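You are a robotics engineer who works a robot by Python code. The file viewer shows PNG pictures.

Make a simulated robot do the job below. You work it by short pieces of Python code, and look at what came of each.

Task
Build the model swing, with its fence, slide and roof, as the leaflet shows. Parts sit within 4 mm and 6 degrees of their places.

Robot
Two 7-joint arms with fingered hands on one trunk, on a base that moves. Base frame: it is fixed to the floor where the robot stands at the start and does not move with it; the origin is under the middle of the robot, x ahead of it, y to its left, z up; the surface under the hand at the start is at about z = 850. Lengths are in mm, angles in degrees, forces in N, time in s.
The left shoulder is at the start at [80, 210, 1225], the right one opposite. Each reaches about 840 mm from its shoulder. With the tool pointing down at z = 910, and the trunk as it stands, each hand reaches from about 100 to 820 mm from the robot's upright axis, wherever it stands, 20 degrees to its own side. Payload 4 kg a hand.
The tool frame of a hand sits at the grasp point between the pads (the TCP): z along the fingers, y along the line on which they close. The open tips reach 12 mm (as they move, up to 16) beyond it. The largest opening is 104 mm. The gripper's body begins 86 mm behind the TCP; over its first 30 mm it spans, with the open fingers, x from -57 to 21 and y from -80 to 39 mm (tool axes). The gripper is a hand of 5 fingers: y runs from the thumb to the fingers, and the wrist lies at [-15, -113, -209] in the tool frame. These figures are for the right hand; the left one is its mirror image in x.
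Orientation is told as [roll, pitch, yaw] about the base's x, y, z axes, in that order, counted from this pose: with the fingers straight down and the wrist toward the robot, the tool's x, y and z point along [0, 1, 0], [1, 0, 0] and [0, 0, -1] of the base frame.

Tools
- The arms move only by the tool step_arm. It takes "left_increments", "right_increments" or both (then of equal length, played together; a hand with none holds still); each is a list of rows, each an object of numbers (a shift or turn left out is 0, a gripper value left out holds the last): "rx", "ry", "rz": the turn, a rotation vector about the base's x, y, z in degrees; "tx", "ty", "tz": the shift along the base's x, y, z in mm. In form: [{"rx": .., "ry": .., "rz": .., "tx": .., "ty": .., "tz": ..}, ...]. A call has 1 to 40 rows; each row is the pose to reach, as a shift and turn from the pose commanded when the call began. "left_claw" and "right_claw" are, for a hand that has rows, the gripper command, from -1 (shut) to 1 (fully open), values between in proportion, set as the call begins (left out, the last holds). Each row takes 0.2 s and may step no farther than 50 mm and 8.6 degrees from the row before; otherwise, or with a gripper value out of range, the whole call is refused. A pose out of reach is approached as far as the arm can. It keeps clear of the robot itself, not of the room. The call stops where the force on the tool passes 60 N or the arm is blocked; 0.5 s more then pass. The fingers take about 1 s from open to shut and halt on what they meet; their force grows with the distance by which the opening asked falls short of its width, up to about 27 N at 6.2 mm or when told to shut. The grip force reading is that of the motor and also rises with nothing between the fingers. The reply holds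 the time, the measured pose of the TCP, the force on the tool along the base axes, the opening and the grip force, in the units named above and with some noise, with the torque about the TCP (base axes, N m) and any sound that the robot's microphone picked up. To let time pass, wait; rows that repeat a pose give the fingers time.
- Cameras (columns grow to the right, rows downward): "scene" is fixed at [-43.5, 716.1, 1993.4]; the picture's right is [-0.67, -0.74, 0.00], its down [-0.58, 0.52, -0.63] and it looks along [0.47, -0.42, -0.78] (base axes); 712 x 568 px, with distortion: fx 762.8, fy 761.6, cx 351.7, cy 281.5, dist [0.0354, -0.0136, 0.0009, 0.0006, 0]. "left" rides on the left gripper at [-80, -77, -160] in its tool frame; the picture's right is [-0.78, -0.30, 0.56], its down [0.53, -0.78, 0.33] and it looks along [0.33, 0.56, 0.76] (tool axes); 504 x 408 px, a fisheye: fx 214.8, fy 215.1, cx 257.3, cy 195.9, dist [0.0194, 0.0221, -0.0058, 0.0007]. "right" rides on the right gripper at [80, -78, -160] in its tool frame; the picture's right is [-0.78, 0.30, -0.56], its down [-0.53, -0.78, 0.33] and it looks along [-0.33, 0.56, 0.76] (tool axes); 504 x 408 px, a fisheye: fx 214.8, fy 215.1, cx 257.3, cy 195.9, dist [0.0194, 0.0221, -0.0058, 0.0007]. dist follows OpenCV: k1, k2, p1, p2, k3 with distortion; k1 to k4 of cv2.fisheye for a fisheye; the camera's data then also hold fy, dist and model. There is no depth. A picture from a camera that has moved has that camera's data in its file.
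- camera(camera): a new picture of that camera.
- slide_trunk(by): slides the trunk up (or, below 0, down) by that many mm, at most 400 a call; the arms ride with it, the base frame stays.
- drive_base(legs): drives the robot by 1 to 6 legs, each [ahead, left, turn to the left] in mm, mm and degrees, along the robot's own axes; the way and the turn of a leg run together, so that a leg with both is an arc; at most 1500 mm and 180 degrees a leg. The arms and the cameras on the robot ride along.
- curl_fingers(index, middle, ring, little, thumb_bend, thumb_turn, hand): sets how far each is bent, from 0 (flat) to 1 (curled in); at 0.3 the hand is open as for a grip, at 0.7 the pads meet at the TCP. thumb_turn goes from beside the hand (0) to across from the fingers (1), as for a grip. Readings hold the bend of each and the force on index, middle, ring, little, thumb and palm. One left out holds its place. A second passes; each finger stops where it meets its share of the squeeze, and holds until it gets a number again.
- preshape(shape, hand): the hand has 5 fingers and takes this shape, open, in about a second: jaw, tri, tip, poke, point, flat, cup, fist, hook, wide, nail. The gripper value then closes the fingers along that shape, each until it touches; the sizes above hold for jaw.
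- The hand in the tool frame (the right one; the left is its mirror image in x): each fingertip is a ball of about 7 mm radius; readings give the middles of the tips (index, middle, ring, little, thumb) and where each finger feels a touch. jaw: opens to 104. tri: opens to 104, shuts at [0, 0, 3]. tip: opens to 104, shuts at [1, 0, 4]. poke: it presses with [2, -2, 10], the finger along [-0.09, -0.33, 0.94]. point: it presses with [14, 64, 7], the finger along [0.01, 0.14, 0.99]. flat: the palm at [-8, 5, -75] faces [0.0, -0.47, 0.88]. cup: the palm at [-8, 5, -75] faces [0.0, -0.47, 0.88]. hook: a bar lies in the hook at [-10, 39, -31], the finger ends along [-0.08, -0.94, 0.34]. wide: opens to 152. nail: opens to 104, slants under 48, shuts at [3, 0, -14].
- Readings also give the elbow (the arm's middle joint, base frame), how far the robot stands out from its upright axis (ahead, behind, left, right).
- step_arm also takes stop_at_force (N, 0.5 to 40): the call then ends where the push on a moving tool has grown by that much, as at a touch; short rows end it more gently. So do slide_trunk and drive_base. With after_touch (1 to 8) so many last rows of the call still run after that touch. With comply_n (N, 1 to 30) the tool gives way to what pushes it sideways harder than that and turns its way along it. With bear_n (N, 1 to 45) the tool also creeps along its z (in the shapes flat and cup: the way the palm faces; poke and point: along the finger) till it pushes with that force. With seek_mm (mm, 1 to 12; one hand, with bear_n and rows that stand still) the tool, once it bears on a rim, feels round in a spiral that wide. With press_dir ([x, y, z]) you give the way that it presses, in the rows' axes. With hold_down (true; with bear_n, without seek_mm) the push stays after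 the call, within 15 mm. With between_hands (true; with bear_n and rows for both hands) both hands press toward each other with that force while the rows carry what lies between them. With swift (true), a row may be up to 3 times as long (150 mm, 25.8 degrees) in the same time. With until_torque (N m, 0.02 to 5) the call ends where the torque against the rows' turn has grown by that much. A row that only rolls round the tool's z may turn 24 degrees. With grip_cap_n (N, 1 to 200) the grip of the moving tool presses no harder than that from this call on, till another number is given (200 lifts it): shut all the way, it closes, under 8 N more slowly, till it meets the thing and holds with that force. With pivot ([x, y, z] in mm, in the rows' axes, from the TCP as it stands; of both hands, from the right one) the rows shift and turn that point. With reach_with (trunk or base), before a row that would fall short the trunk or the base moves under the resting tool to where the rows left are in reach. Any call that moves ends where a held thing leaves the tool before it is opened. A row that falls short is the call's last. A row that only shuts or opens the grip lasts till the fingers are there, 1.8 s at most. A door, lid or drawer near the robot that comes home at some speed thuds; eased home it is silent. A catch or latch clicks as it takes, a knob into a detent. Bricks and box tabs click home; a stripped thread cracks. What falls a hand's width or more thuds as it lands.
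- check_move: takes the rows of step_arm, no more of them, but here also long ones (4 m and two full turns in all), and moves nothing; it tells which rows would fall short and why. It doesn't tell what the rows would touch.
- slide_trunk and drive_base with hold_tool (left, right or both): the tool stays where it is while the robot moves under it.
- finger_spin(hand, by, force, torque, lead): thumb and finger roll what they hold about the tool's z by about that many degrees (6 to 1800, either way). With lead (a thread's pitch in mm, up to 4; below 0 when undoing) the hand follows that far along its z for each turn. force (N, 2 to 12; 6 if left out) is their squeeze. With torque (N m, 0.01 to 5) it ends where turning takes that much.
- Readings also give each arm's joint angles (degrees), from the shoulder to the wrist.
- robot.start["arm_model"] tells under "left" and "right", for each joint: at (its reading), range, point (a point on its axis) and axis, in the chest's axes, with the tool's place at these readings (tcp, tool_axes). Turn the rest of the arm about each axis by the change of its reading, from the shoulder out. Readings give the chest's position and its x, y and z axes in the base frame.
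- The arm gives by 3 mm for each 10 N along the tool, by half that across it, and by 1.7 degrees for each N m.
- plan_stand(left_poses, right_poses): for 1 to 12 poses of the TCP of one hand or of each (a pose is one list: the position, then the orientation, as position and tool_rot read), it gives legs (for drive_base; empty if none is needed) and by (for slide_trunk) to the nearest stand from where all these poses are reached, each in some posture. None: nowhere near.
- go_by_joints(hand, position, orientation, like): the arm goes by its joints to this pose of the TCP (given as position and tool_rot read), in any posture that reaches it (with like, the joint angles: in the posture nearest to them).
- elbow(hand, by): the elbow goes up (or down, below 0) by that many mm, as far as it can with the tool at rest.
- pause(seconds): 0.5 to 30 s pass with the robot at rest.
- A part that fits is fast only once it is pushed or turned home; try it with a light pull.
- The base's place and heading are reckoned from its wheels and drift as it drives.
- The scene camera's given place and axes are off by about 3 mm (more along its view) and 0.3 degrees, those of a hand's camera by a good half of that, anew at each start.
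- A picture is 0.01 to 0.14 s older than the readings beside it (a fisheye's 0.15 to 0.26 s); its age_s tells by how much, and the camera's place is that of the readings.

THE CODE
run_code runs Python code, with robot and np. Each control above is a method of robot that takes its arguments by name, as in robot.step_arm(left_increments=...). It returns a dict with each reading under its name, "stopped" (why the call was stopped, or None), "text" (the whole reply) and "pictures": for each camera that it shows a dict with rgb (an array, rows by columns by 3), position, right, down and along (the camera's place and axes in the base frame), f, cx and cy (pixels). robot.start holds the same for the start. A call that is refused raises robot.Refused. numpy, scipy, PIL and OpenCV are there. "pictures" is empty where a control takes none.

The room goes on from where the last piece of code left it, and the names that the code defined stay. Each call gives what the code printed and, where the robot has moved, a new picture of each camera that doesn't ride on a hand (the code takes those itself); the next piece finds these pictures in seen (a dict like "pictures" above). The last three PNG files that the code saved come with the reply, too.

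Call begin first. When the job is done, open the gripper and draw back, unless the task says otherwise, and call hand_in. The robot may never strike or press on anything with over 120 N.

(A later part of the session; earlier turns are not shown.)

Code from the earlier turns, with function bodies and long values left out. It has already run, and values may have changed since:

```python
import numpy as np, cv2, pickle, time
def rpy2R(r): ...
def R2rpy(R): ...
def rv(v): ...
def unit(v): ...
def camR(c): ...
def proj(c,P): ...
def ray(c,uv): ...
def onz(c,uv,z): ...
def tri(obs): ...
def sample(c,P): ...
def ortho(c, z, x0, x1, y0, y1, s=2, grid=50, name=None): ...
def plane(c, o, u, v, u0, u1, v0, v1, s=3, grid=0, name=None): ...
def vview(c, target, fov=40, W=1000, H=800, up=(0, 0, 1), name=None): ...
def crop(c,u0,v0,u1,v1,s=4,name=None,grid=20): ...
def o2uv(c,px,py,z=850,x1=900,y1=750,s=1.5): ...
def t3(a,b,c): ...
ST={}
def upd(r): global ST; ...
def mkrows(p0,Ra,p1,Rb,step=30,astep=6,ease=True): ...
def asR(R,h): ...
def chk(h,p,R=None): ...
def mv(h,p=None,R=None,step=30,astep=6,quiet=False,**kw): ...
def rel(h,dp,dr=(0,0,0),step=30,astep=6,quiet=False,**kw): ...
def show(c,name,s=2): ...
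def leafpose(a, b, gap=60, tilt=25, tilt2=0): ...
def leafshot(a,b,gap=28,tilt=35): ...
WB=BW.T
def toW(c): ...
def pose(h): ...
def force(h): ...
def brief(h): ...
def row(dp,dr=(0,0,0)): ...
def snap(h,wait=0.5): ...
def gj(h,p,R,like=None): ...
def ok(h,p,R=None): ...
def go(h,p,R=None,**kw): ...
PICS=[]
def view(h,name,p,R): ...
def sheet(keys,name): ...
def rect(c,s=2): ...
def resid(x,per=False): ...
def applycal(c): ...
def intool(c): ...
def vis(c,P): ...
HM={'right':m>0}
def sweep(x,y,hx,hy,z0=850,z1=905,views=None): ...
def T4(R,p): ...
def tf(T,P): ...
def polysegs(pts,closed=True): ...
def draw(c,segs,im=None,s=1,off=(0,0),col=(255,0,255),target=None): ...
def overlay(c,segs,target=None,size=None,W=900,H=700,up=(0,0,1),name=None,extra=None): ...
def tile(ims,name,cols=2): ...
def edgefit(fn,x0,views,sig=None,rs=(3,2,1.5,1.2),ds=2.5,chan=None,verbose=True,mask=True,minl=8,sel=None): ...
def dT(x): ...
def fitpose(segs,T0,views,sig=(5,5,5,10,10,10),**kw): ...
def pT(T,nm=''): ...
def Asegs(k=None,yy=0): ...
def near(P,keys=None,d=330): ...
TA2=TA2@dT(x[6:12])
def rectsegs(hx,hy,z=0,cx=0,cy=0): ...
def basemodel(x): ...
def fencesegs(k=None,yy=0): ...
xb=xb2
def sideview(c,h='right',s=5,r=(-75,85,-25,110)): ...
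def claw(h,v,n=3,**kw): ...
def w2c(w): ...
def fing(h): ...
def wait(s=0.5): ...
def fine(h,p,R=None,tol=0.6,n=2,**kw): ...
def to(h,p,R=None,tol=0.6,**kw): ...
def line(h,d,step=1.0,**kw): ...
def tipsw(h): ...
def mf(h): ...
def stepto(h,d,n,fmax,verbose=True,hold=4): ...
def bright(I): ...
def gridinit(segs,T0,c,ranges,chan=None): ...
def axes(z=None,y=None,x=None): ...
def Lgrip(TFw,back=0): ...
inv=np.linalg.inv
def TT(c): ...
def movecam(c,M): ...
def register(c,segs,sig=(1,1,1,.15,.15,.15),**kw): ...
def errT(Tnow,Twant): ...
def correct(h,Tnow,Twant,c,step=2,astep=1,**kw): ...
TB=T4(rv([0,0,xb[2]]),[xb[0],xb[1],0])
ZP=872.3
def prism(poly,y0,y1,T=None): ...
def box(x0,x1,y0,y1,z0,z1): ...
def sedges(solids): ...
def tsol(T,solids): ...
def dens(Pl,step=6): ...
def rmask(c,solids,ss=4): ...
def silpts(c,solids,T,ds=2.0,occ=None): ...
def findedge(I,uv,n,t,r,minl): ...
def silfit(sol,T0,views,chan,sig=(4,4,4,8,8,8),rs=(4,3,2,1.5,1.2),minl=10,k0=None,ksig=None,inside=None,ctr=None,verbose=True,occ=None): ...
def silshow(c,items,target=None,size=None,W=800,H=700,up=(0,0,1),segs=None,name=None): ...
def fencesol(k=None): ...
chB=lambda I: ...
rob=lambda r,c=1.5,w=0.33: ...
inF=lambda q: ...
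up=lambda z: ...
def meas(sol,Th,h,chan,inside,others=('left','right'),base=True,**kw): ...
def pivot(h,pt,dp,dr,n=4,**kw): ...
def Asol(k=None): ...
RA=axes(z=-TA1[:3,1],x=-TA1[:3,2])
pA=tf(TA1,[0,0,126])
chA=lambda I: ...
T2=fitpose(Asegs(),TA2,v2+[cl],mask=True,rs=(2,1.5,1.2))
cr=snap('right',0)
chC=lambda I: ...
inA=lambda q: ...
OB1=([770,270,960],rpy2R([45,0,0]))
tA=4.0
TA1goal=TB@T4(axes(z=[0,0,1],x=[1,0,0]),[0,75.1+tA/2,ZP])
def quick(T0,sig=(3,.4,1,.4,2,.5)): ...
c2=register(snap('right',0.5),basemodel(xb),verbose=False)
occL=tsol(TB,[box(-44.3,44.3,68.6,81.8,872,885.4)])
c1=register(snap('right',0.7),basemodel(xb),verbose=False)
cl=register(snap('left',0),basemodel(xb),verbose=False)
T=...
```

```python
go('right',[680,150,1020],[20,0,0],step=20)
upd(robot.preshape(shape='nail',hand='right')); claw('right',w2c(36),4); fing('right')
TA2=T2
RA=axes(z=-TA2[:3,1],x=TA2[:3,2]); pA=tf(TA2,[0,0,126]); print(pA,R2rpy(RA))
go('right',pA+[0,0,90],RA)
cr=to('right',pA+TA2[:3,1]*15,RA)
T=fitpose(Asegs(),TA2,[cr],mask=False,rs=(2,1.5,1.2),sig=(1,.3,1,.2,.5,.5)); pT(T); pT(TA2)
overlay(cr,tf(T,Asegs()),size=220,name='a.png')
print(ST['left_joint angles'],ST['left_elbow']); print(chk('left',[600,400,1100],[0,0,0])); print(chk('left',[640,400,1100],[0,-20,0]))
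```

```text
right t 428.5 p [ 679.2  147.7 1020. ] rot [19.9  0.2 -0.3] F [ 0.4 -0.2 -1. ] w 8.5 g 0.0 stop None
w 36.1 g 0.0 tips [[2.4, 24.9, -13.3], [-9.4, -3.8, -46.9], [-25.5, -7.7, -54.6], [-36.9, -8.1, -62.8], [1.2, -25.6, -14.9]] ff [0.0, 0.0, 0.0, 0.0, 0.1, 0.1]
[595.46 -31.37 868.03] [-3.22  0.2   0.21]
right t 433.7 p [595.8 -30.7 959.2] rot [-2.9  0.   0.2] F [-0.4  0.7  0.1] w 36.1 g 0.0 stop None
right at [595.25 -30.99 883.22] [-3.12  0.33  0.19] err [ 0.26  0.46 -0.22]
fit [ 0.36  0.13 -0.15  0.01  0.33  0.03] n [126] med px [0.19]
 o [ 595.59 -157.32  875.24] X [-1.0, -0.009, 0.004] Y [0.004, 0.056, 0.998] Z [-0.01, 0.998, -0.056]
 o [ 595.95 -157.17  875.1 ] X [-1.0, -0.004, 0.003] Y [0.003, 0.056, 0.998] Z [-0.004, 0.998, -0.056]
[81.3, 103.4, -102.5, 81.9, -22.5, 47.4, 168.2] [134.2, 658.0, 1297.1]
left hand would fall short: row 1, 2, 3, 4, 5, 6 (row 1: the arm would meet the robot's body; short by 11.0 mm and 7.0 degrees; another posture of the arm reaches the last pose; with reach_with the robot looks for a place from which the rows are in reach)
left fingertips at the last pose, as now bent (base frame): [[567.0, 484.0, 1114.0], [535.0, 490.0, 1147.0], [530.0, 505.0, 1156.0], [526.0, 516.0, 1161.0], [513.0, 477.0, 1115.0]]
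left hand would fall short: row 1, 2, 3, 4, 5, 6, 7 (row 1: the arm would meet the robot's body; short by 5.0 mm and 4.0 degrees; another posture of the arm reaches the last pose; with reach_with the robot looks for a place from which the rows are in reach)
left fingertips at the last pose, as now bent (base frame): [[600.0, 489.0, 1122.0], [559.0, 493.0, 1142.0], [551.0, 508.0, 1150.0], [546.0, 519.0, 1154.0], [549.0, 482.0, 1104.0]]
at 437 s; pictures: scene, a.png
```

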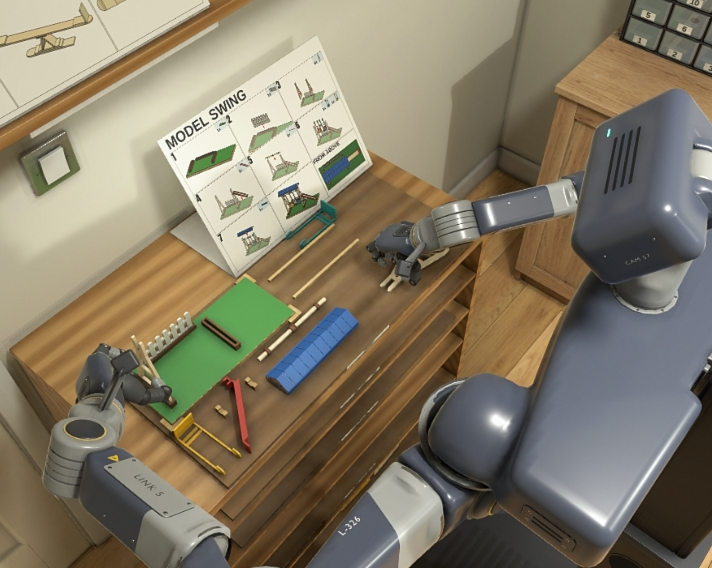

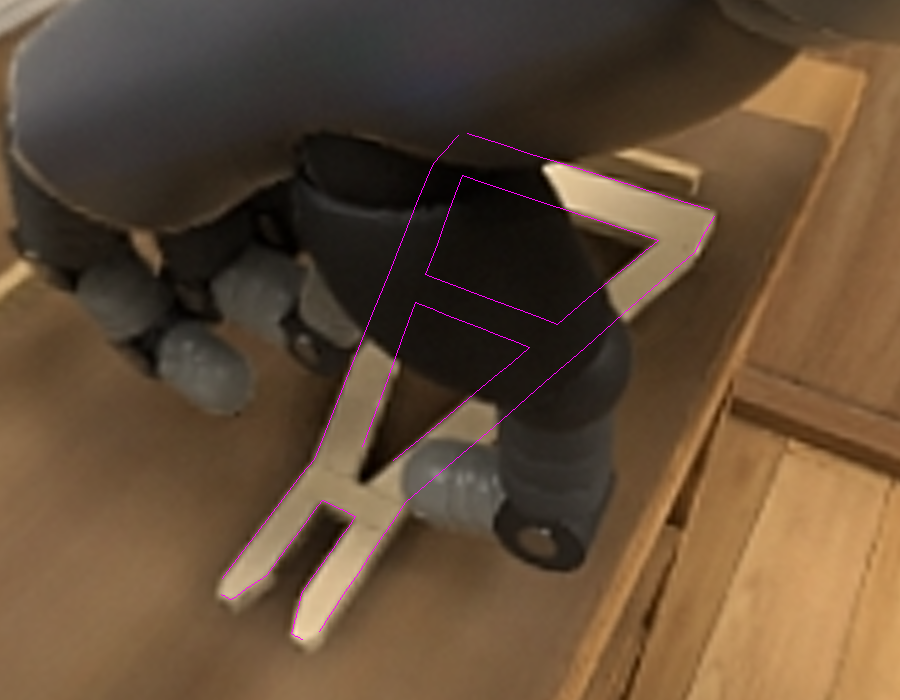

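```python
pg=tf(T,[0,-10.2,126.5])-RA@np.array([2,-0.4,0]); print(pg)
rel('right',pg-cr['TP'],step=2,stop_at_force=2.5)
c=snap('right',0.6); print(c['TP'],pg-c['TP']); print(tf(inv(T),tipsw('right'))[[0,4]])
claw('right',-1,6,grip_cap_n=7); brief('right'); fing('right'); print(mf('right'))
cg=snap('right'); TAr=inv(TT(cg))@T
line('right',[0,0,20],1.0); fing('right')
cr=snap('right'); Tn=TT(cr)@TAr
tile([silshow(cg,[(Asol(),T)],size=220),silshow(cr,[(Asol(),Tn)],size=220)],'a.png')
```

```text
[594.76 -33.59 858.04]
right t 440.5 p [595.3 -34.5 858.3] rot [-3.1  0.2  0.2] F [-0.6  0.3 -0.4] w 36.1 g 0.2 stop None
[595.28 -34.13 858.16] [-0.52  0.53 -0.12]
[[-25.74   3.34 125.93]
 [ 24.77   4.91 125.02]]
right t 443.2 p [593.8 -33.3 858.5] rot [-3.1  0.2  0.2] F [-0.9  0.3  1.8] w 16.9 g 7.2 stop None
w 16.9 g 7.2 tips [[3.2, 15.8, -13.6], [-9.8, -4.0, -56.9], [-24.9, -6.0, -64.3], [-35.1, -7.1, -68.9], [3.5, -18.3, -14.1]] ff [8.5, 0.1, 0.0, 0.1, 9.0, 0.0]
[-0.09  0.38  0.92]
right t 447.9 p [595.1 -33.5 877.6] rot [-3.1  0.1  0.2] F [ 0.6  0.4 -0.5] w 16.4 g 7.0 stop None
w 16.4 g 7.0 tips [[3.0, 15.0, -12.9], [-8.9, -2.5, -60.0], [-24.6, -5.2, -65.2], [-37.0, -5.0, -71.6], [3.5, -18.3, -14.1]] ff [7.9, 0.1, 0.0, 0.1, 8.1, 0.0]
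at 448 s; pictures: scene, a.png
```

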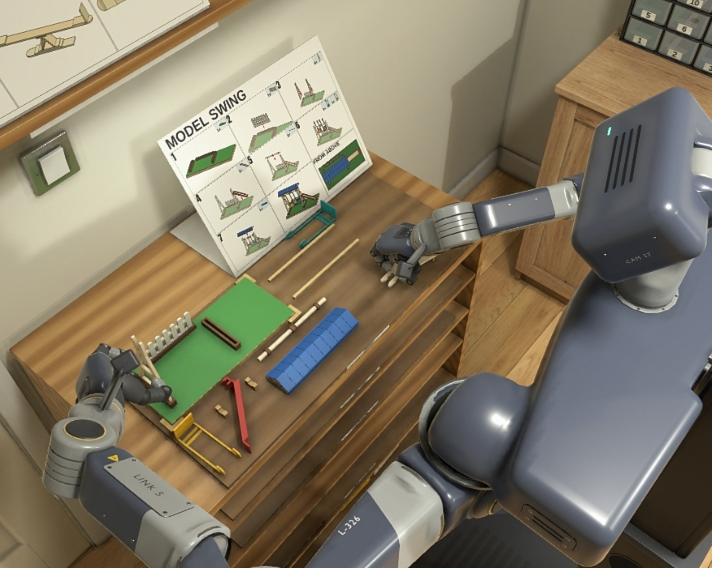

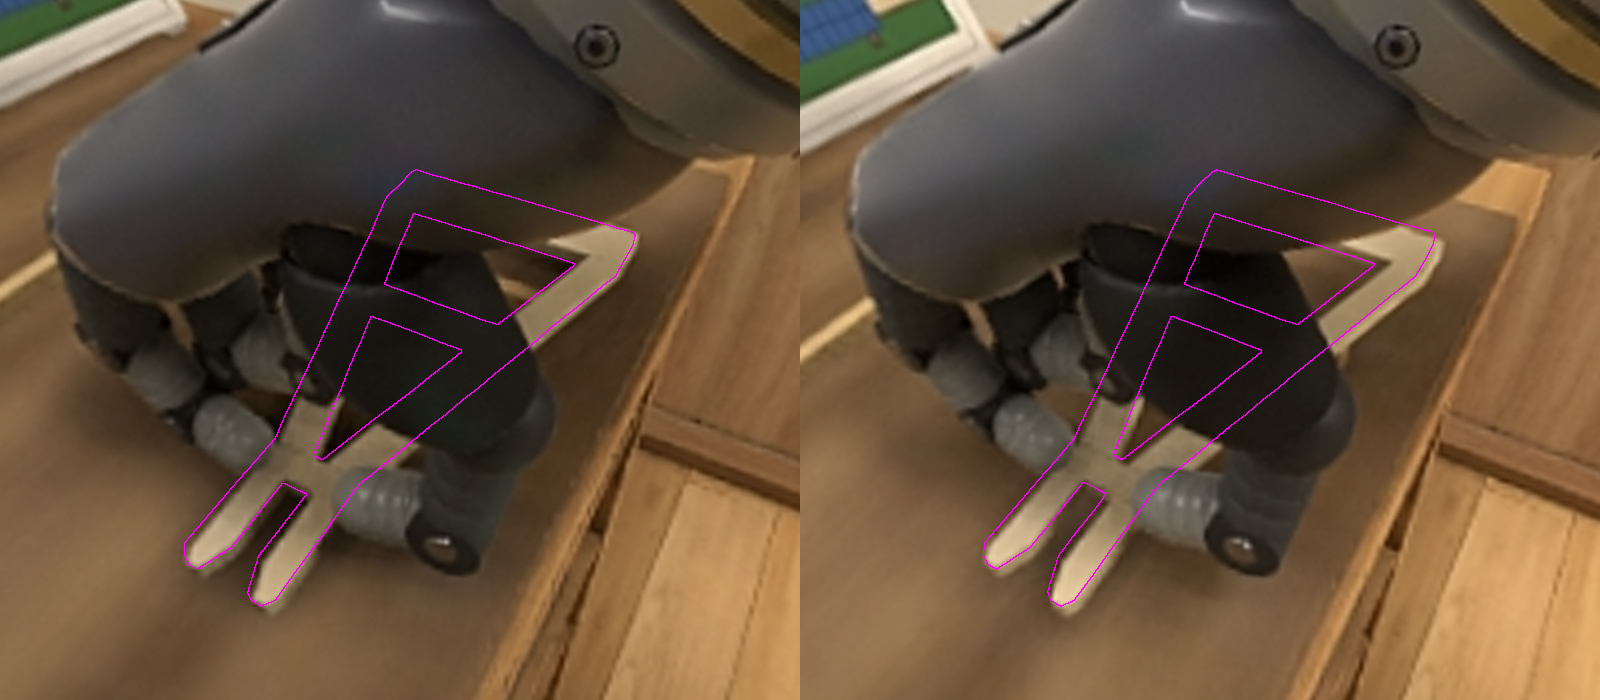

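```python
go('left',[540,520,1170],None,step=25)
gj('left',[520,480,1160],[0,0,0],like=[65,83,-70,109,65,-82,40]); print(ST['left_joint angles'])
line('right',[0,0,60],4)
RRu=rpy2R([90,0,0.6])
print(chk('right',[680,60,1050],RRu))
go('right',[680,60,1050],RRu,step=12,astep=4); fing('right'); print(ST['right_joint angles'])
```

```text
left t 450.3 p [ 548.6  517.2 1164.7] rot [-44.8  -0.2   0.1] F [ 1.2 -0.2  0.3] w 41.6 g 0.2 stop None
left t 455.2 p [ 520.7  480.4 1160.1] rot [ 0.1  0.2 -0.1] F [0.5 0.4 0.2] w 41.6 g 0.1 stop None
[85.1, 87.3, -50.4, 113.9, 86.1, -94.6, 26.1]
right t 458.6 p [595.  -33.6 936.9] rot [-3.1  0.2  0.2] F [ 0.9 -0.1 -0.6] w 16.2 g 7.2 stop None
every row is in reach
right fingertips at the last pose, as now bent (base frame): [[682.0, 144.0, 1053.0], [671.0, 96.0, 1041.0], [670.0, 89.0, 1025.0], [670.0, 83.0, 1013.0], [648.0, 138.0, 1053.0]]
right t 464.1 p [ 681.    60.1 1049.5] rot [89.7 -0.1  0.7] F [-0.4  0.3  0.4] w 16.2 g 6.8 stop None
w 16.2 g 6.8 tips [[2.4, 14.9, -12.1], [-8.9, -2.5, -60.0], [-24.6, -5.2, -65.2], [-37.0, -5.0, -71.6], [3.6, -19.5, -14.0]] ff [7.8, 0.1, 0.0, 0.0, 7.7, 0.0]
[52.2, 33.9, -62.1, 83.1, 110.5, -44.3, 12.8]
at 464 s; pictures: scene
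```

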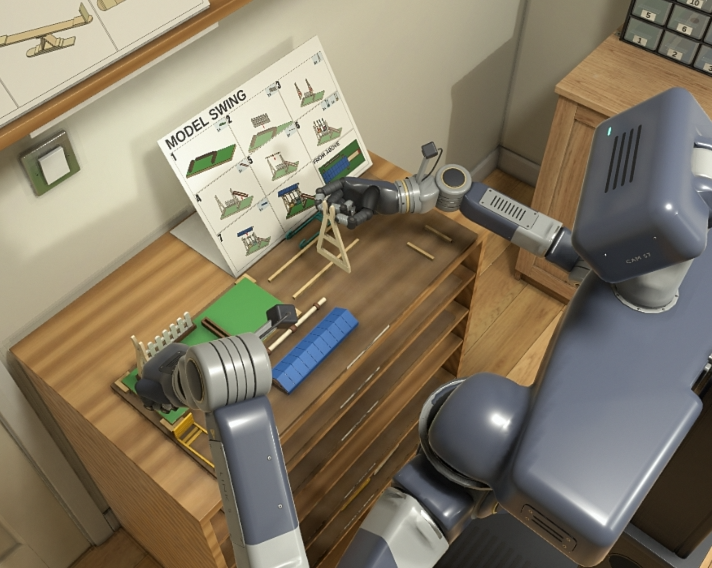

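```python
def elb(): print('elbows',WB@np.array(ST['left_elbow']),WB@np.array(ST['right_elbow']))
elb()
def camat(h,p,R):
    c=[c for c in PICS if c['name']==h][-1]; return movecam(c,T4(asR(R,h),p)@inv(TT(c)))
claw('left',w2c(8),3)
TA2goal=TB@T4(axes(z=[0,0,1],x=[-1,0,0]),[0,-75.1-tA/2,ZP]); pT(TA2goal)
OL1=([640,385,950],rpy2R([-45,0,15])); OL2=([665,375,955],rpy2R([0,-45,0]))
for o in(OL1,OL2):
    c=camat('left',*o); print(c['position'],proj(c,[[705,276,885],[785,276,885],[745,276,1030]]).tolist(),chk('left',*o).split('\n')[0])
Tt=up(40)@TA2goal@inv(TAr); print(Tt[:3,3],R2rpy(Tt[:3,:3]))
go('right',Tt[:3,3],Tt[:3,:3],step=12,astep=3); elb(); fing('right')
```

```text
elbows [ 212.66  641.55 1195.4 ] [ 279.89 -210.8   968.5 ]
 o [746.16 273.82 872.3 ] X [-1.0, -0.011, 0.0] Y [0.011, -1.0, 0.0] Z [0.0, 0.0, 1.0]
[ 548.88  419.16 1120.73] [[324.9717945416651, 216.77826014627811], [314.0444616324103, 176.0805196935196], [363.36544622086626, 115.46733508107408]] every row is in reach
[ 495.37  294.29 1012.67] [[377.6239647576012, 218.45033693264202], [359.336103528081, 195.17458600063844], [301.69448202362065, 104.47201862208159]] every row is in reach
[ 746.34  283.33 1036.69] [90.12  0.3   0.6 ]
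right t 470.8 p [ 746.8  283.4 1035.8] rot [90.2  0.1  0.4] F [-0.1 -0.2 -0.3] w 15.4 g 6.8 stop None
elbows [ 212.49  643.99 1196.5 ] [ 390.19 -109.97 1000.  ]
w 15.4 g 6.8 tips [[2.4, 14.9, -12.1], [-8.9, -2.5, -60.0], [-24.6, -5.2, -65.2], [-37.0, -5.0, -71.6], [1.9, -18.9, -13.5]] ff [8.0, 0.1, 0.0, 0.0, 8.2, 0.1]
at 471 s; pictures: scene
```

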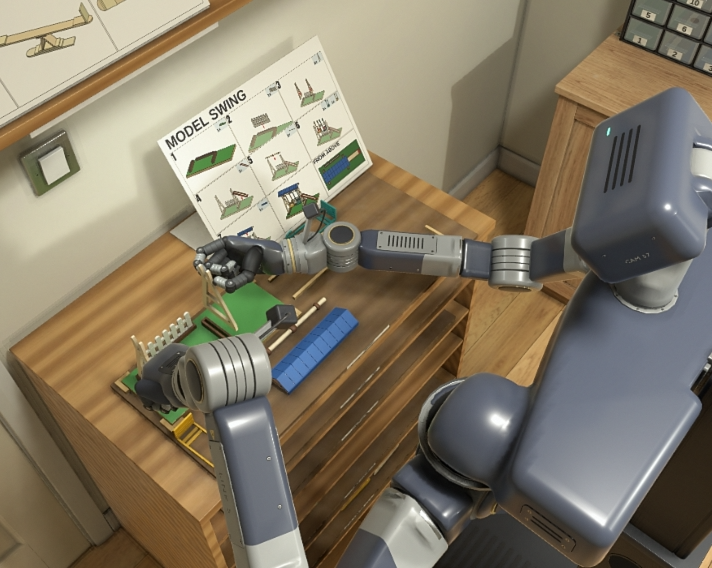

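```python
go('left',[600,400,1020],[-20,-10,0],step=30,quiet=True)
go('left',*OL1,step=20,quiet=True); c1=snap('left',0.7)
go('left',*OL2,step=20,quiet=True); c2=snap('left',0.7); cr=snap('right',0)
cs=[register(c,basemodel(xb)) for c in (c1,c2)]
T=silfit(Asol(),TT(cr)@TAr,cs+[cr],chC,inside=inA,rs=(7,6,5,4,3,2,1.5,1.2),sig=(2,2,2,5,5,5),ctr=np.array([0,-2,126.]),minl=8); pT(T); print(errT(T,TA2goal)); pT(inv(TT(cr))@T); fing('right')
tile([silshow(c,[(Asol(),T)],size=230,segs=basemodel(xb)) for c in cs+[cr]],'a.png')
```

```text
fit [ 0.19 -0.92  0.17 -0.08 -0.   -0.03] n [399] med px [0.19]
fit [ 0.12  0.1   0.7  -0.03 -0.    0.05] n [511] med px [0.23]
sil [ 0.87 -4.55 -0.34  7.1  -1.54 -4.56 -0.45] n [199, 237, 82] med [0.28, 0.38, 0.09] sd [0.23 0.15 0.28 0.12 0.15 0.24]
 o [742.3  262.14 912.31] X [-0.997, 0.074, 0.02] Y [-0.071, -0.99, 0.124] Z [0.029, 0.122, 0.992]
(array([  3.87,  11.68, -40.01]), array([ 7.1 , -1.37,  4.79]))
 o [-123.45   -4.64  -20.61] X [0.016, -0.997, 0.081] Y [0.126, -0.078, -0.989] Z [0.992, 0.026, 0.124]
w 16.7 g 7.0 tips [[2.8, 16.3, -12.9], [-8.9, -2.5, -60.0], [-24.6, -5.2, -65.2], [-37.0, -5.0, -71.6], [2.7, -19.0, -14.0]] ff [9.4, 0.0, 0.0, 0.1, 9.6, 0.0]
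at 479 s; pictures: scene, a.png
```

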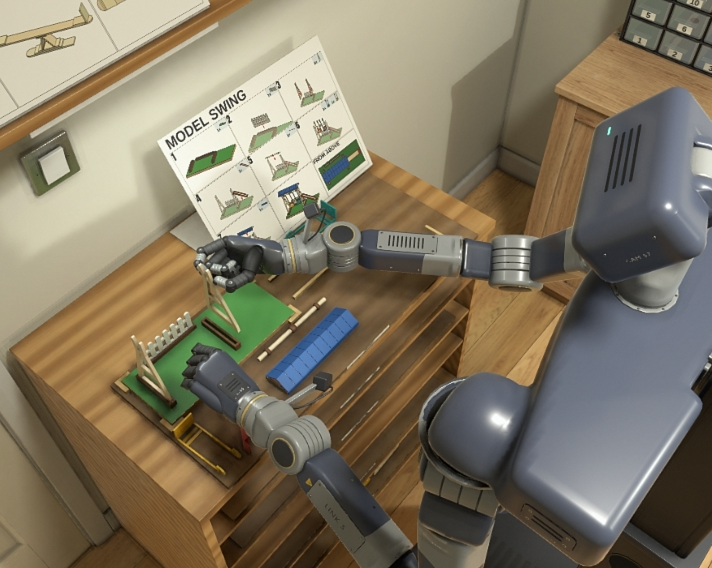

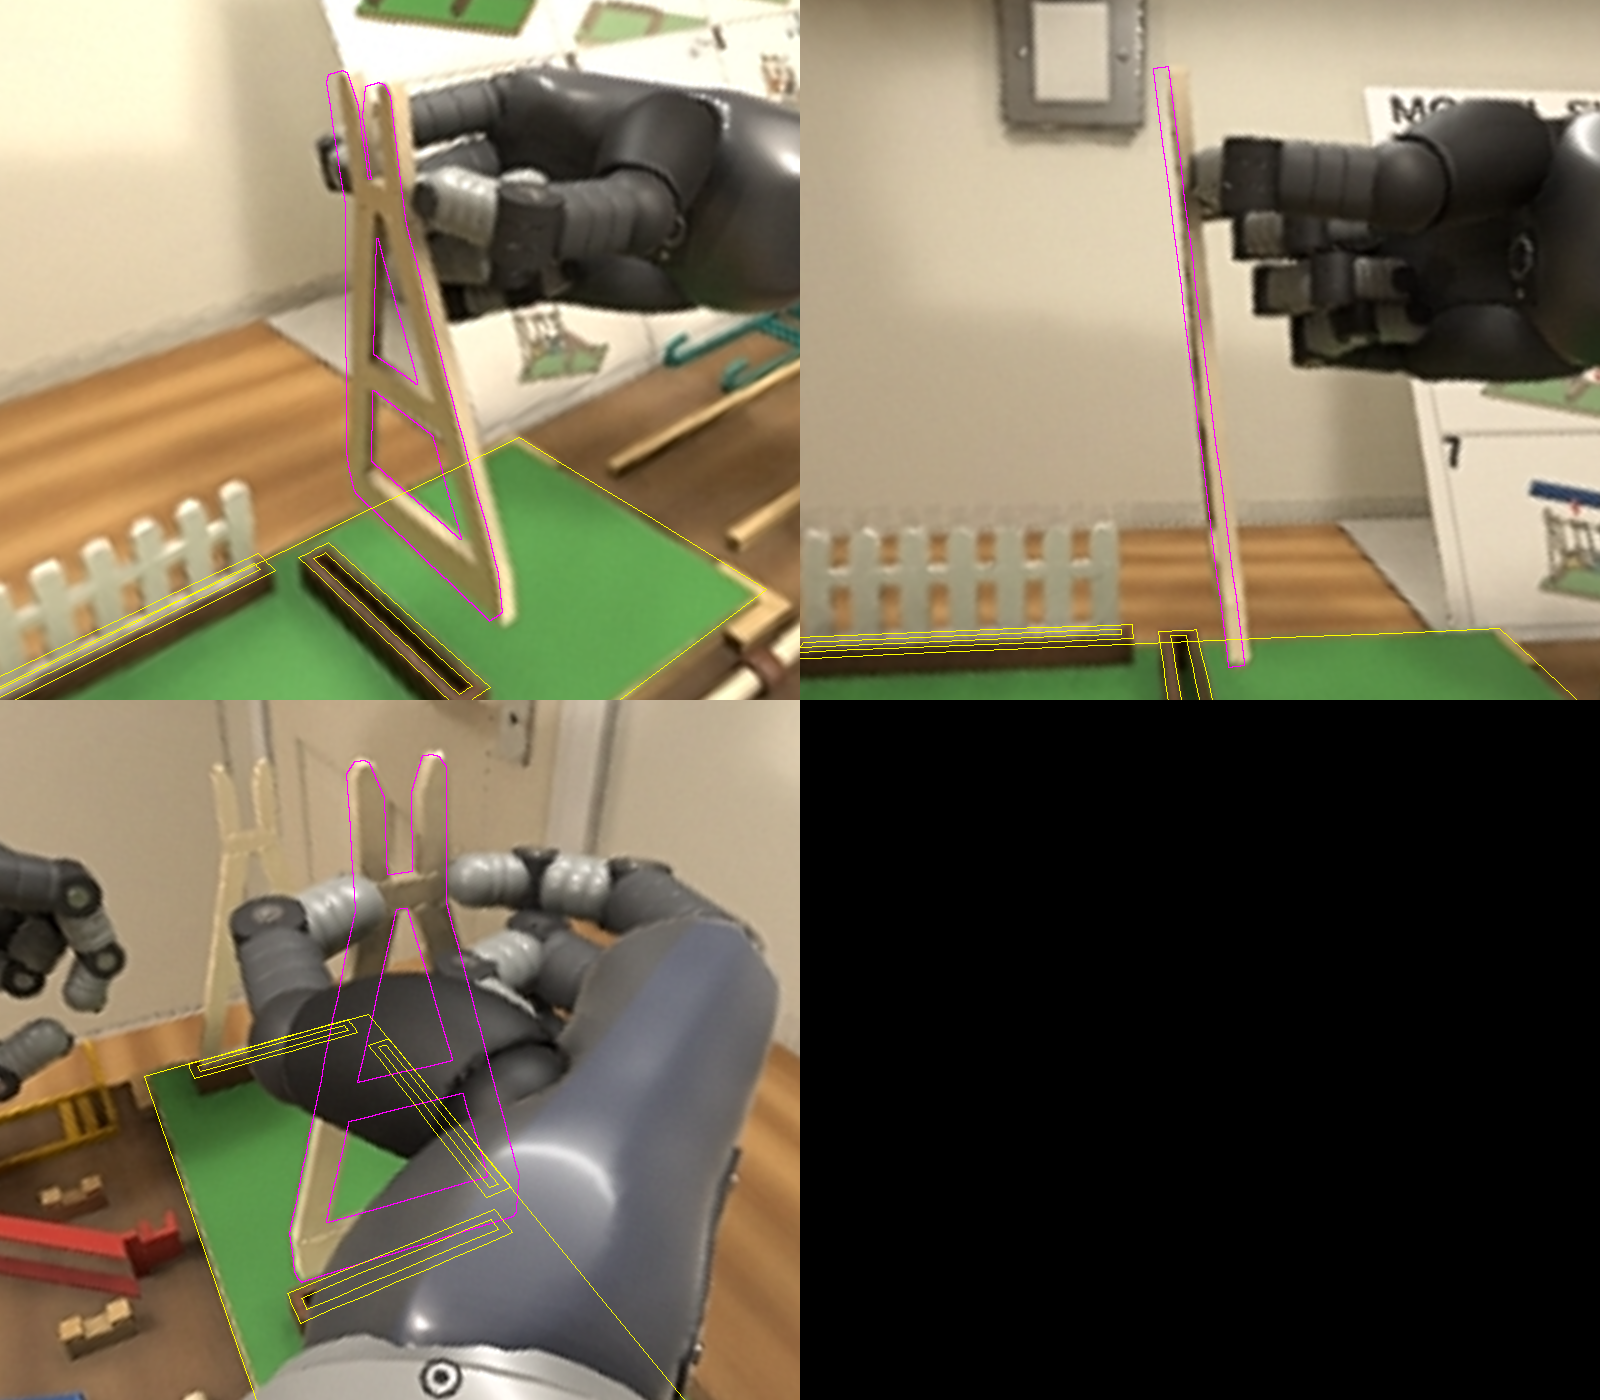

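```python
def silscore(sol,T,views,chan,inside=None,occ=None):
    s=0
    for c in views:
        P,uv,n,t,ix=silpts(c,sol,T,occ=occ)
        if not len(P): continue
        off,good,gm=findedge(chan(c['rgb'].astype(float)),uv,n,t,1.0,8)
        if inside is not None:
            qi=np.round(uv-1.3*n).astype(int); good&=inside(c['rgb'][np.clip(qi[:,1],0,407),np.clip(qi[:,0],0,503)].astype(float))
        s+=(good*np.exp(-(off/0.5)**2)).sum()
    return s
def multifit(sol,T0,views,chan,starts,ctr,**kw):
    C=T4(np.eye(3),ctr); out=[]
    for s in starts:
        T=silfit(sol,T0@C@dT(np.array(s,float))@inv(C),views,chan,ctr=ctr,verbose=False,**kw); out.append((silscore(sol,T,views,chan,kw.get('inside'),kw.get('occ')),T))
    print('scores',[round(o[0]) for o in out]); return max(out,key=lambda o:o[0])[1]
T=multifit(Asol(),T,cs,chC,[[0,dy,0,-0.7,0,rz] for dy in(2,4) for rz in(2,5)],np.array([0,-2,126.]),inside=inA,rs=(3,2,1.5,1.2),sig=(2,2,2,3,3,3),minl=8)
pT(T); print(errT(T,TA2goal)); TAr=inv(TT(cr))@T; pT(TAr)
tile([silshow(c,[(Asol(),T)],size=200) for c in cs],'a.png')
```

```text
scores [371, 372, 369, 370]
 o [738.41 262.61 911.81] X [-0.998, 0.034, 0.044] Y [-0.03, -0.995, 0.097] Z [0.047, 0.095, 0.994]
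(array([  7.75,  11.21, -39.51]), array([ 5.54, -2.61,  2.43]))
 o [-123.97   -8.52  -20.11] X [0.041, -0.998, 0.041] Y [0.099, -0.036, -0.994] Z [0.994, 0.045, 0.097]
at 479 s; pictures: a.png
```

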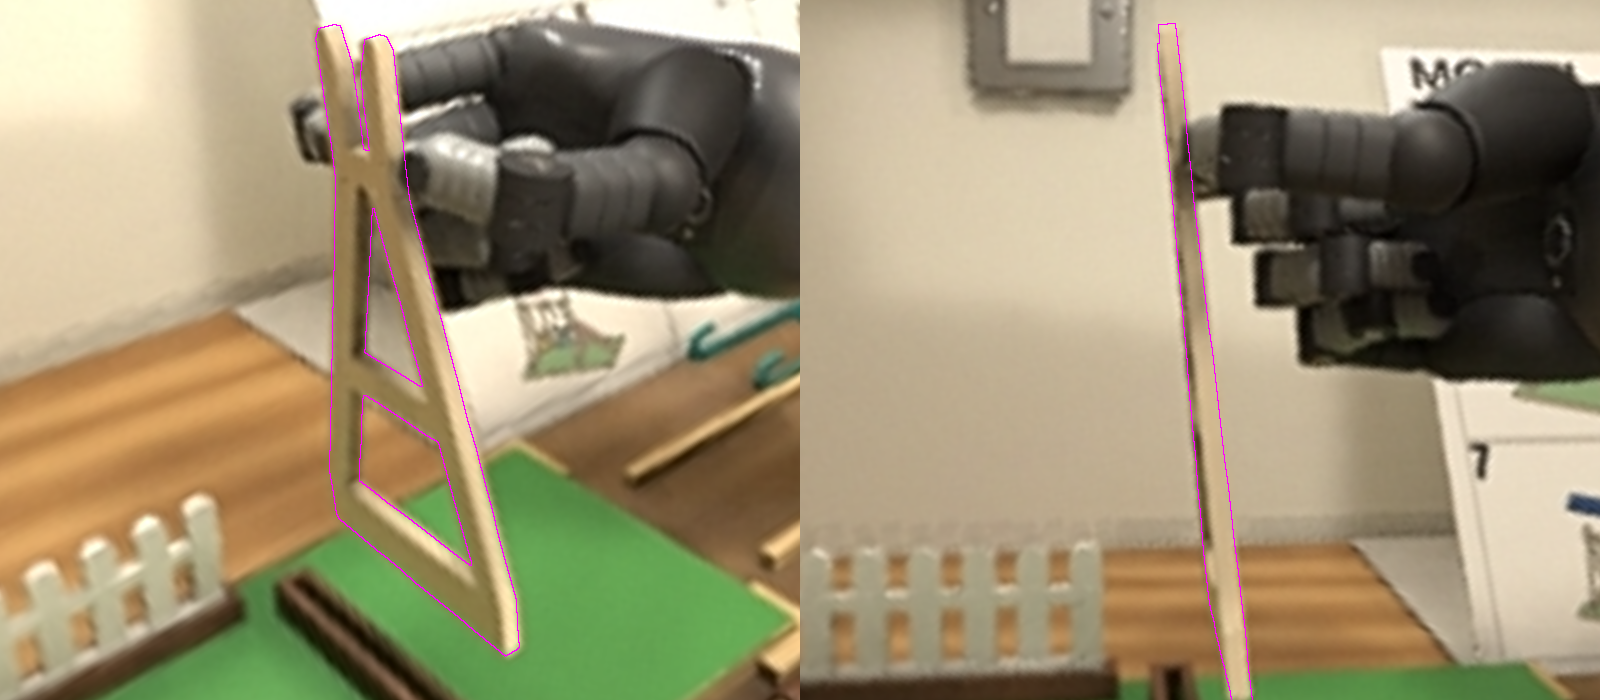

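```python
def measA(Tn,first=2):
    order=[OL2,OL1] if first==2 else [OL1,OL2]
    ca=snap('left',0.7); go('left',*order[1],step=20,quiet=True); cb=snap('left',0.7); cr=snap('right',0)
    cs=[register(c,basemodel(xb),verbose=False) for c in (ca,cb)]
    T=multifit(Asol(),Tn,cs,chC,[[0,0,0,0,ry,0] for ry in(-1.5,0,1.5)],np.array([0,-2,126.]),inside=inA,rs=(3,2,1.5,1.2),sig=(2,2,2,3,3,3),minl=8)
    print(errT(T,TA2goal)); pT(inv(TT(cr))@T); fing('right')
    tile([silshow(c,[(Asol(),T)],size=110,target=[745,276,890],segs=basemodel(xb)) for c in cs],'a.png')
    return T,cr
correct('right',T,up(18)@TA2goal,cr,step=2)
T,cr=measA(up(18)@TA2goal,2)
```

```text
correct [  1.47  -0.62 -19.9 ] [ 5.54 -2.61  2.43]
scores [333, 333, 334]
(array([ -6.09,   2.17, -18.29]), array([0.84, 2.11, 0.01]))
 o [-124.3    -2.38  -22.5 ] X [0.003, -0.999, 0.037] Y [0.112, -0.036, -0.993] Z [0.994, 0.007, 0.111]
w 16.7 g 7.2 tips [[2.8, 16.3, -12.9], [-8.9, -2.5, -60.0], [-24.6, -5.2, -65.2], [-37.0, -5.0, -71.6], [2.7, -19.0, -14.0]] ff [9.5, 0.1, 0.1, 0.0, 9.4, 0.0]
at 485 s; pictures: scene, a.png
```

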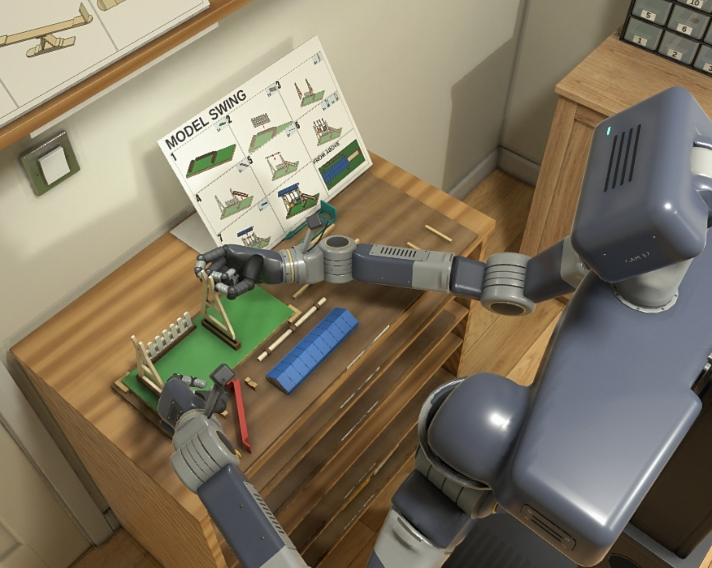

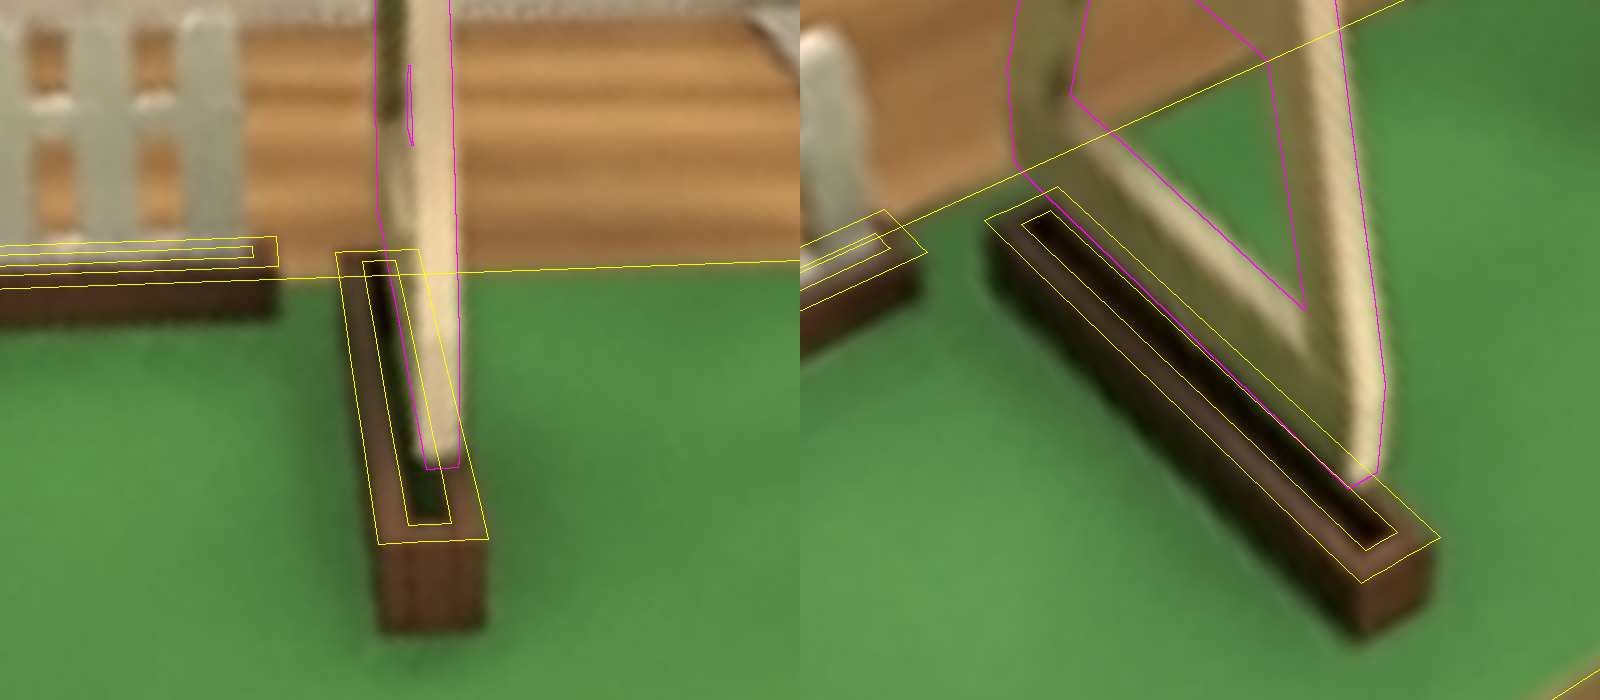

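```python
Tw=up(16)@TA2goal@T4(rv([0,0,0]),[0,0,0])
dp,dr=errT(T,Tw); Tw2=T4(rv(dr*0.5)@T[:3,:3],Tw[:3,3])
correct('right',T,Tw2,cr,step=1)
T,cr=measA(Tw2,1)
```

```text
correct [-3.76  1.24 -2.17] [0.42 1.06 0.01]
scores [328, 327, 326]
(array([ -8.75,   1.71, -17.35]), array([ 1.54,  5.99, -2.04]))
 o [-122.22    5.93  -25.66] X [-0.073, -0.997, -0.01] Y [0.136, -0.0, -0.991] Z [0.988, -0.074, 0.136]
w 16.0 g 6.8 tips [[3.2, 15.7, -11.9], [-8.9, -2.5, -60.0], [-24.6, -5.2, -65.2], [-37.0, -5.0, -71.6], [1.6, -18.3, -14.0]] ff [8.1, 0.0, 0.0, 0.0, 8.1, 0.0]
at 491 s; pictures: scene, a.png
```

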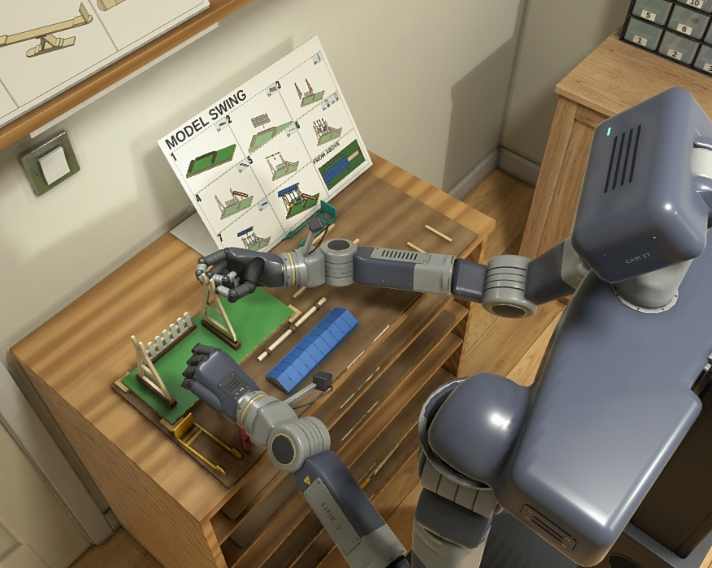

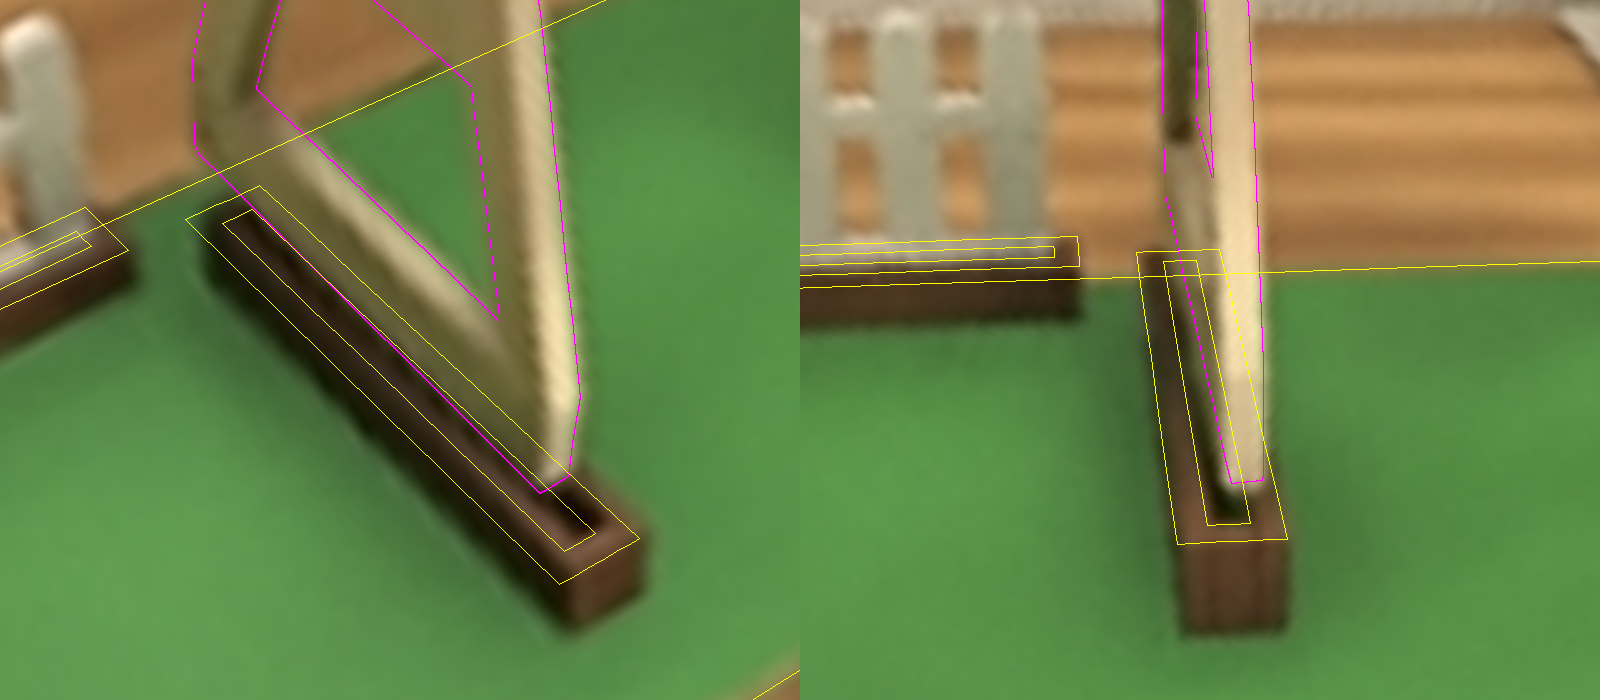

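```python
rel('right',[0,0,4],step=1,quiet=True)
for i in range(3): snap('right',0.5); fing('right')
Rs=[c for c in PICS if c['name']=='right' and c['t']>470]; print([c['t'] for c in Rs])
tile([silshow(intool(c),[(Asol(),TAr)],up=(1,0,0),size=150,target=np.array([-45,0,-7]),W=500,H=700) for c in Rs],'a.png',3)
```

```text
w 16.0 g 7.4 tips [[3.2, 15.7, -11.9], [-8.9, -2.5, -60.0], [-24.6, -5.2, -65.2], [-37.0, -5.0, -71.6], [1.6, -18.3, -14.0]] ff [8.0, 0.0, 0.0, 0.0, 8.0, 0.1]
w 16.0 g 7.3 tips [[3.2, 15.7, -11.9], [-8.9, -2.5, -60.0], [-24.6, -5.2, -65.2], [-37.0, -5.0, -71.6], [1.6, -18.3, -14.0]] ff [8.1, 0.0, 0.1, 0.0, 8.0, 0.1]
w 16.0 g 6.9 tips [[3.2, 15.7, -11.9], [-8.9, -2.5, -60.0], [-24.6, -5.2, -65.2], [-37.0, -5.0, -71.6], [1.6, -18.3, -14.0]] ff [8.1, 0.1, 0.0, 0.0, 8.1, 0.0]
[478.6, 485.2, 490.9, 492.6, 493.1, 493.6]
at 494 s; pictures: scene, a.png
```

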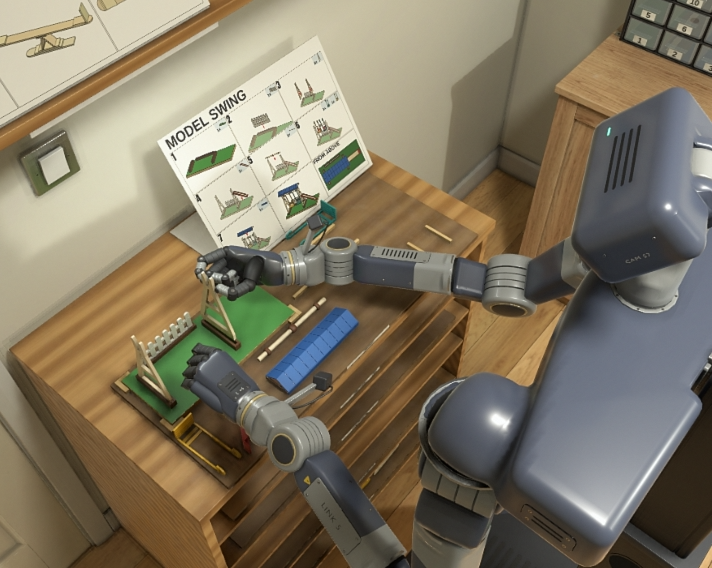

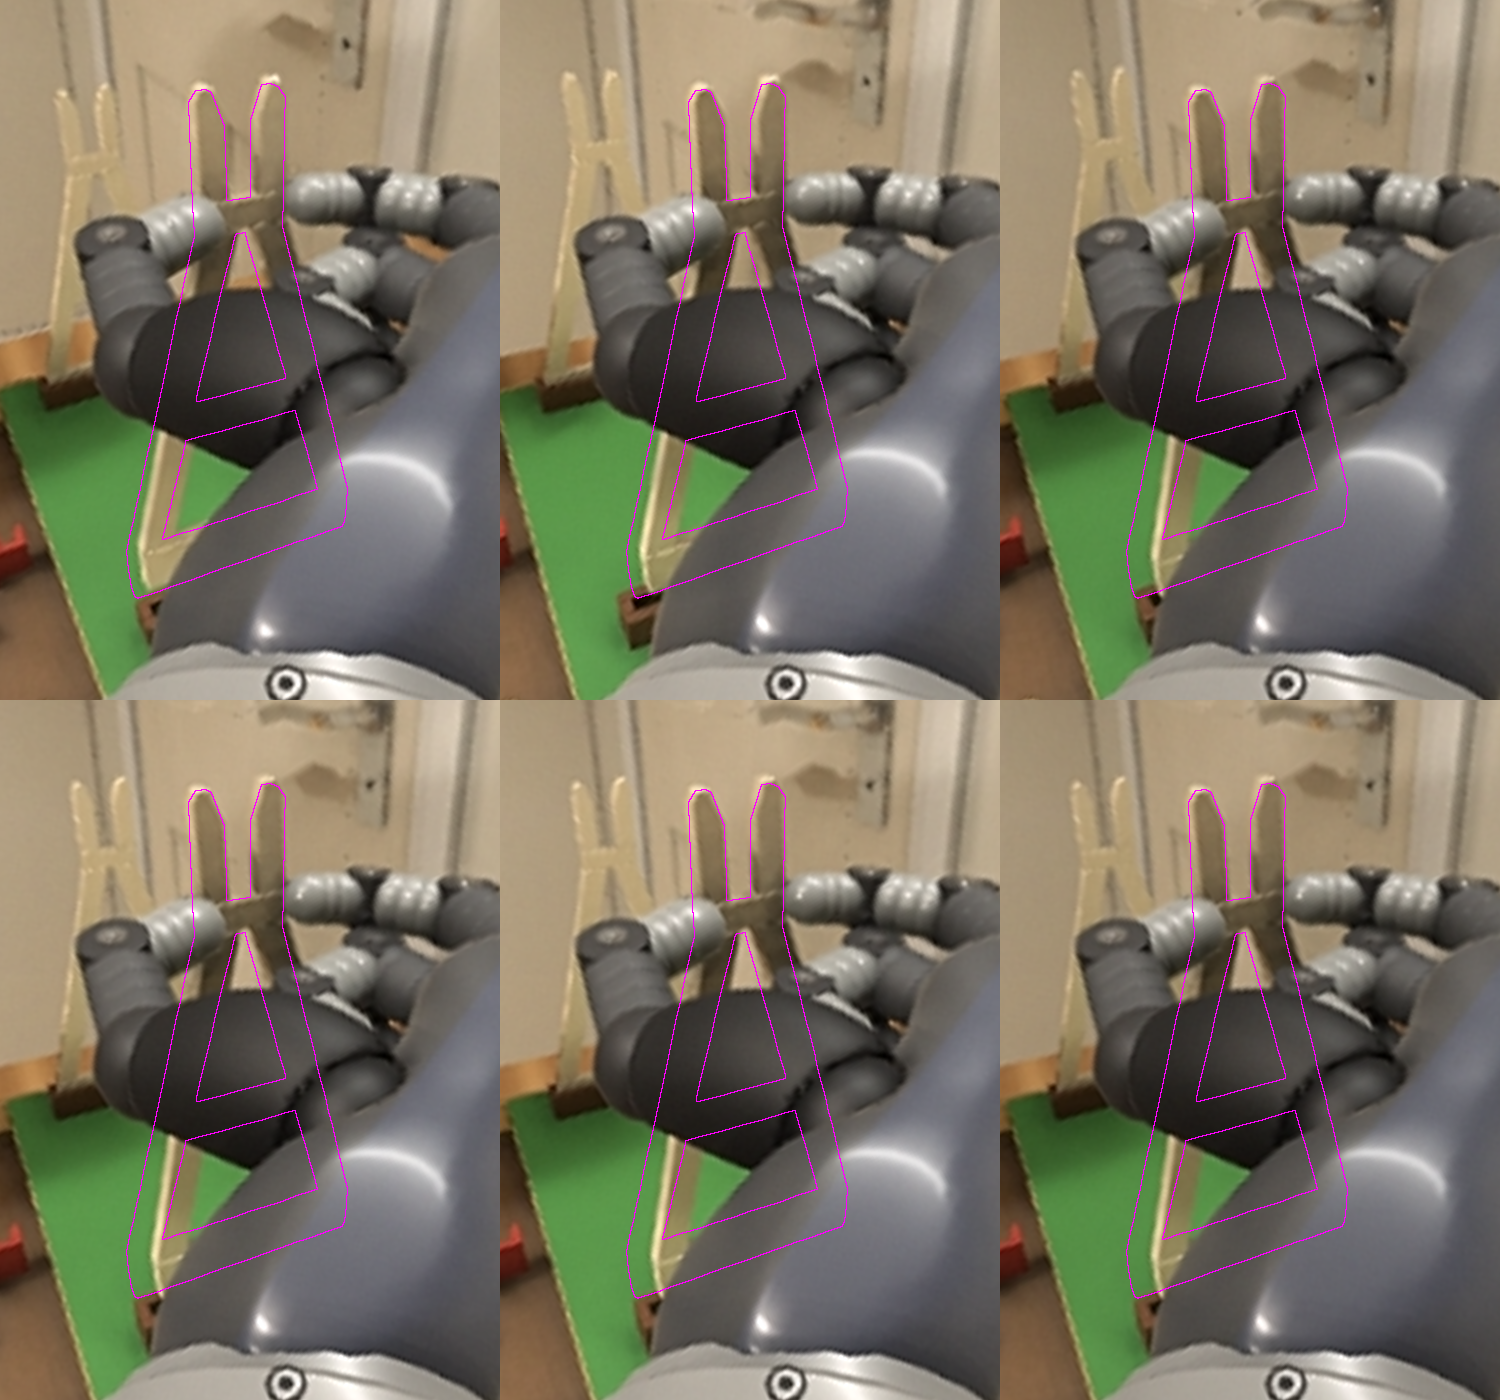

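```python
def handmask(c):
    return HM[c['name']]
def selbase(c,P,idx,uv):
    u=np.clip(uv[:,0],0,503).astype(int); v=np.clip(uv[:,1],0,407).astype(int)
    q=cv2.dilate(((c['rgb'].max(-1).astype(int)-c['rgb'].min(-1))<14).astype(np.uint8),np.ones((3,3)))
    return q[v,u]==0
def measA2(Th,show_=True):
    cl=snap('left',0.6); cr=snap('right',0)
    cl=register(cl,basemodel(xb),verbose=False); cr=register(cr,basemodel(xb),verbose=False,sel=selbase)
    T=multifit(Asol(),TT(cr)@Th,[cl,cr],chC,[[0,0,0,0,ry,0] for ry in(-2,0,2)],np.array([0,-2,126.]),inside=inA,rs=(3,2,1.5,1.2),sig=(1,1,1,2,3,2),minl=8)
    print(errT(T,TA2goal),ST['right_gripper_width']); Th=inv(TT(cr))@T; pT(Th)
    if show_: tile([silshow(c,[(Asol(),T)],size=110,target=[725,276,890],segs=basemodel(xb)) for c in (cl,cr)],'a.png')
    return T,Th,cr
TAr=inv(TT(cr))@T
T,TAr,cr=measA2(TAr)
correct('right',T,up(19)@TA2goal,cr,step=1)
T,TAr,cr=measA2(TAr)
```

```text
scores [195, 178, 174]
(array([ -3.16,   0.98, -19.8 ]), array([ 1.19,  2.26, -2.14])) 16.0
 o [-123.26   -0.57  -23.29] X [-0.009, -1.0, -0.002] Y [0.128, 0.001, -0.992] Z [0.992, -0.009, 0.128]
correct [ 2.1  -1.58 -0.58] [ 1.19  2.26 -2.14]
scores [302, 301, 253]
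(array([  7.06,  -0.5 , -19.82]), array([-0.25, -2.29,  4.44])) 16.3
 o [-123.17   -5.54  -22.72] X [0.012, -0.996, 0.086] Y [0.123, -0.083, -0.989] Z [0.992, 0.023, 0.122]
at 496 s; pictures: scene, a.png
```

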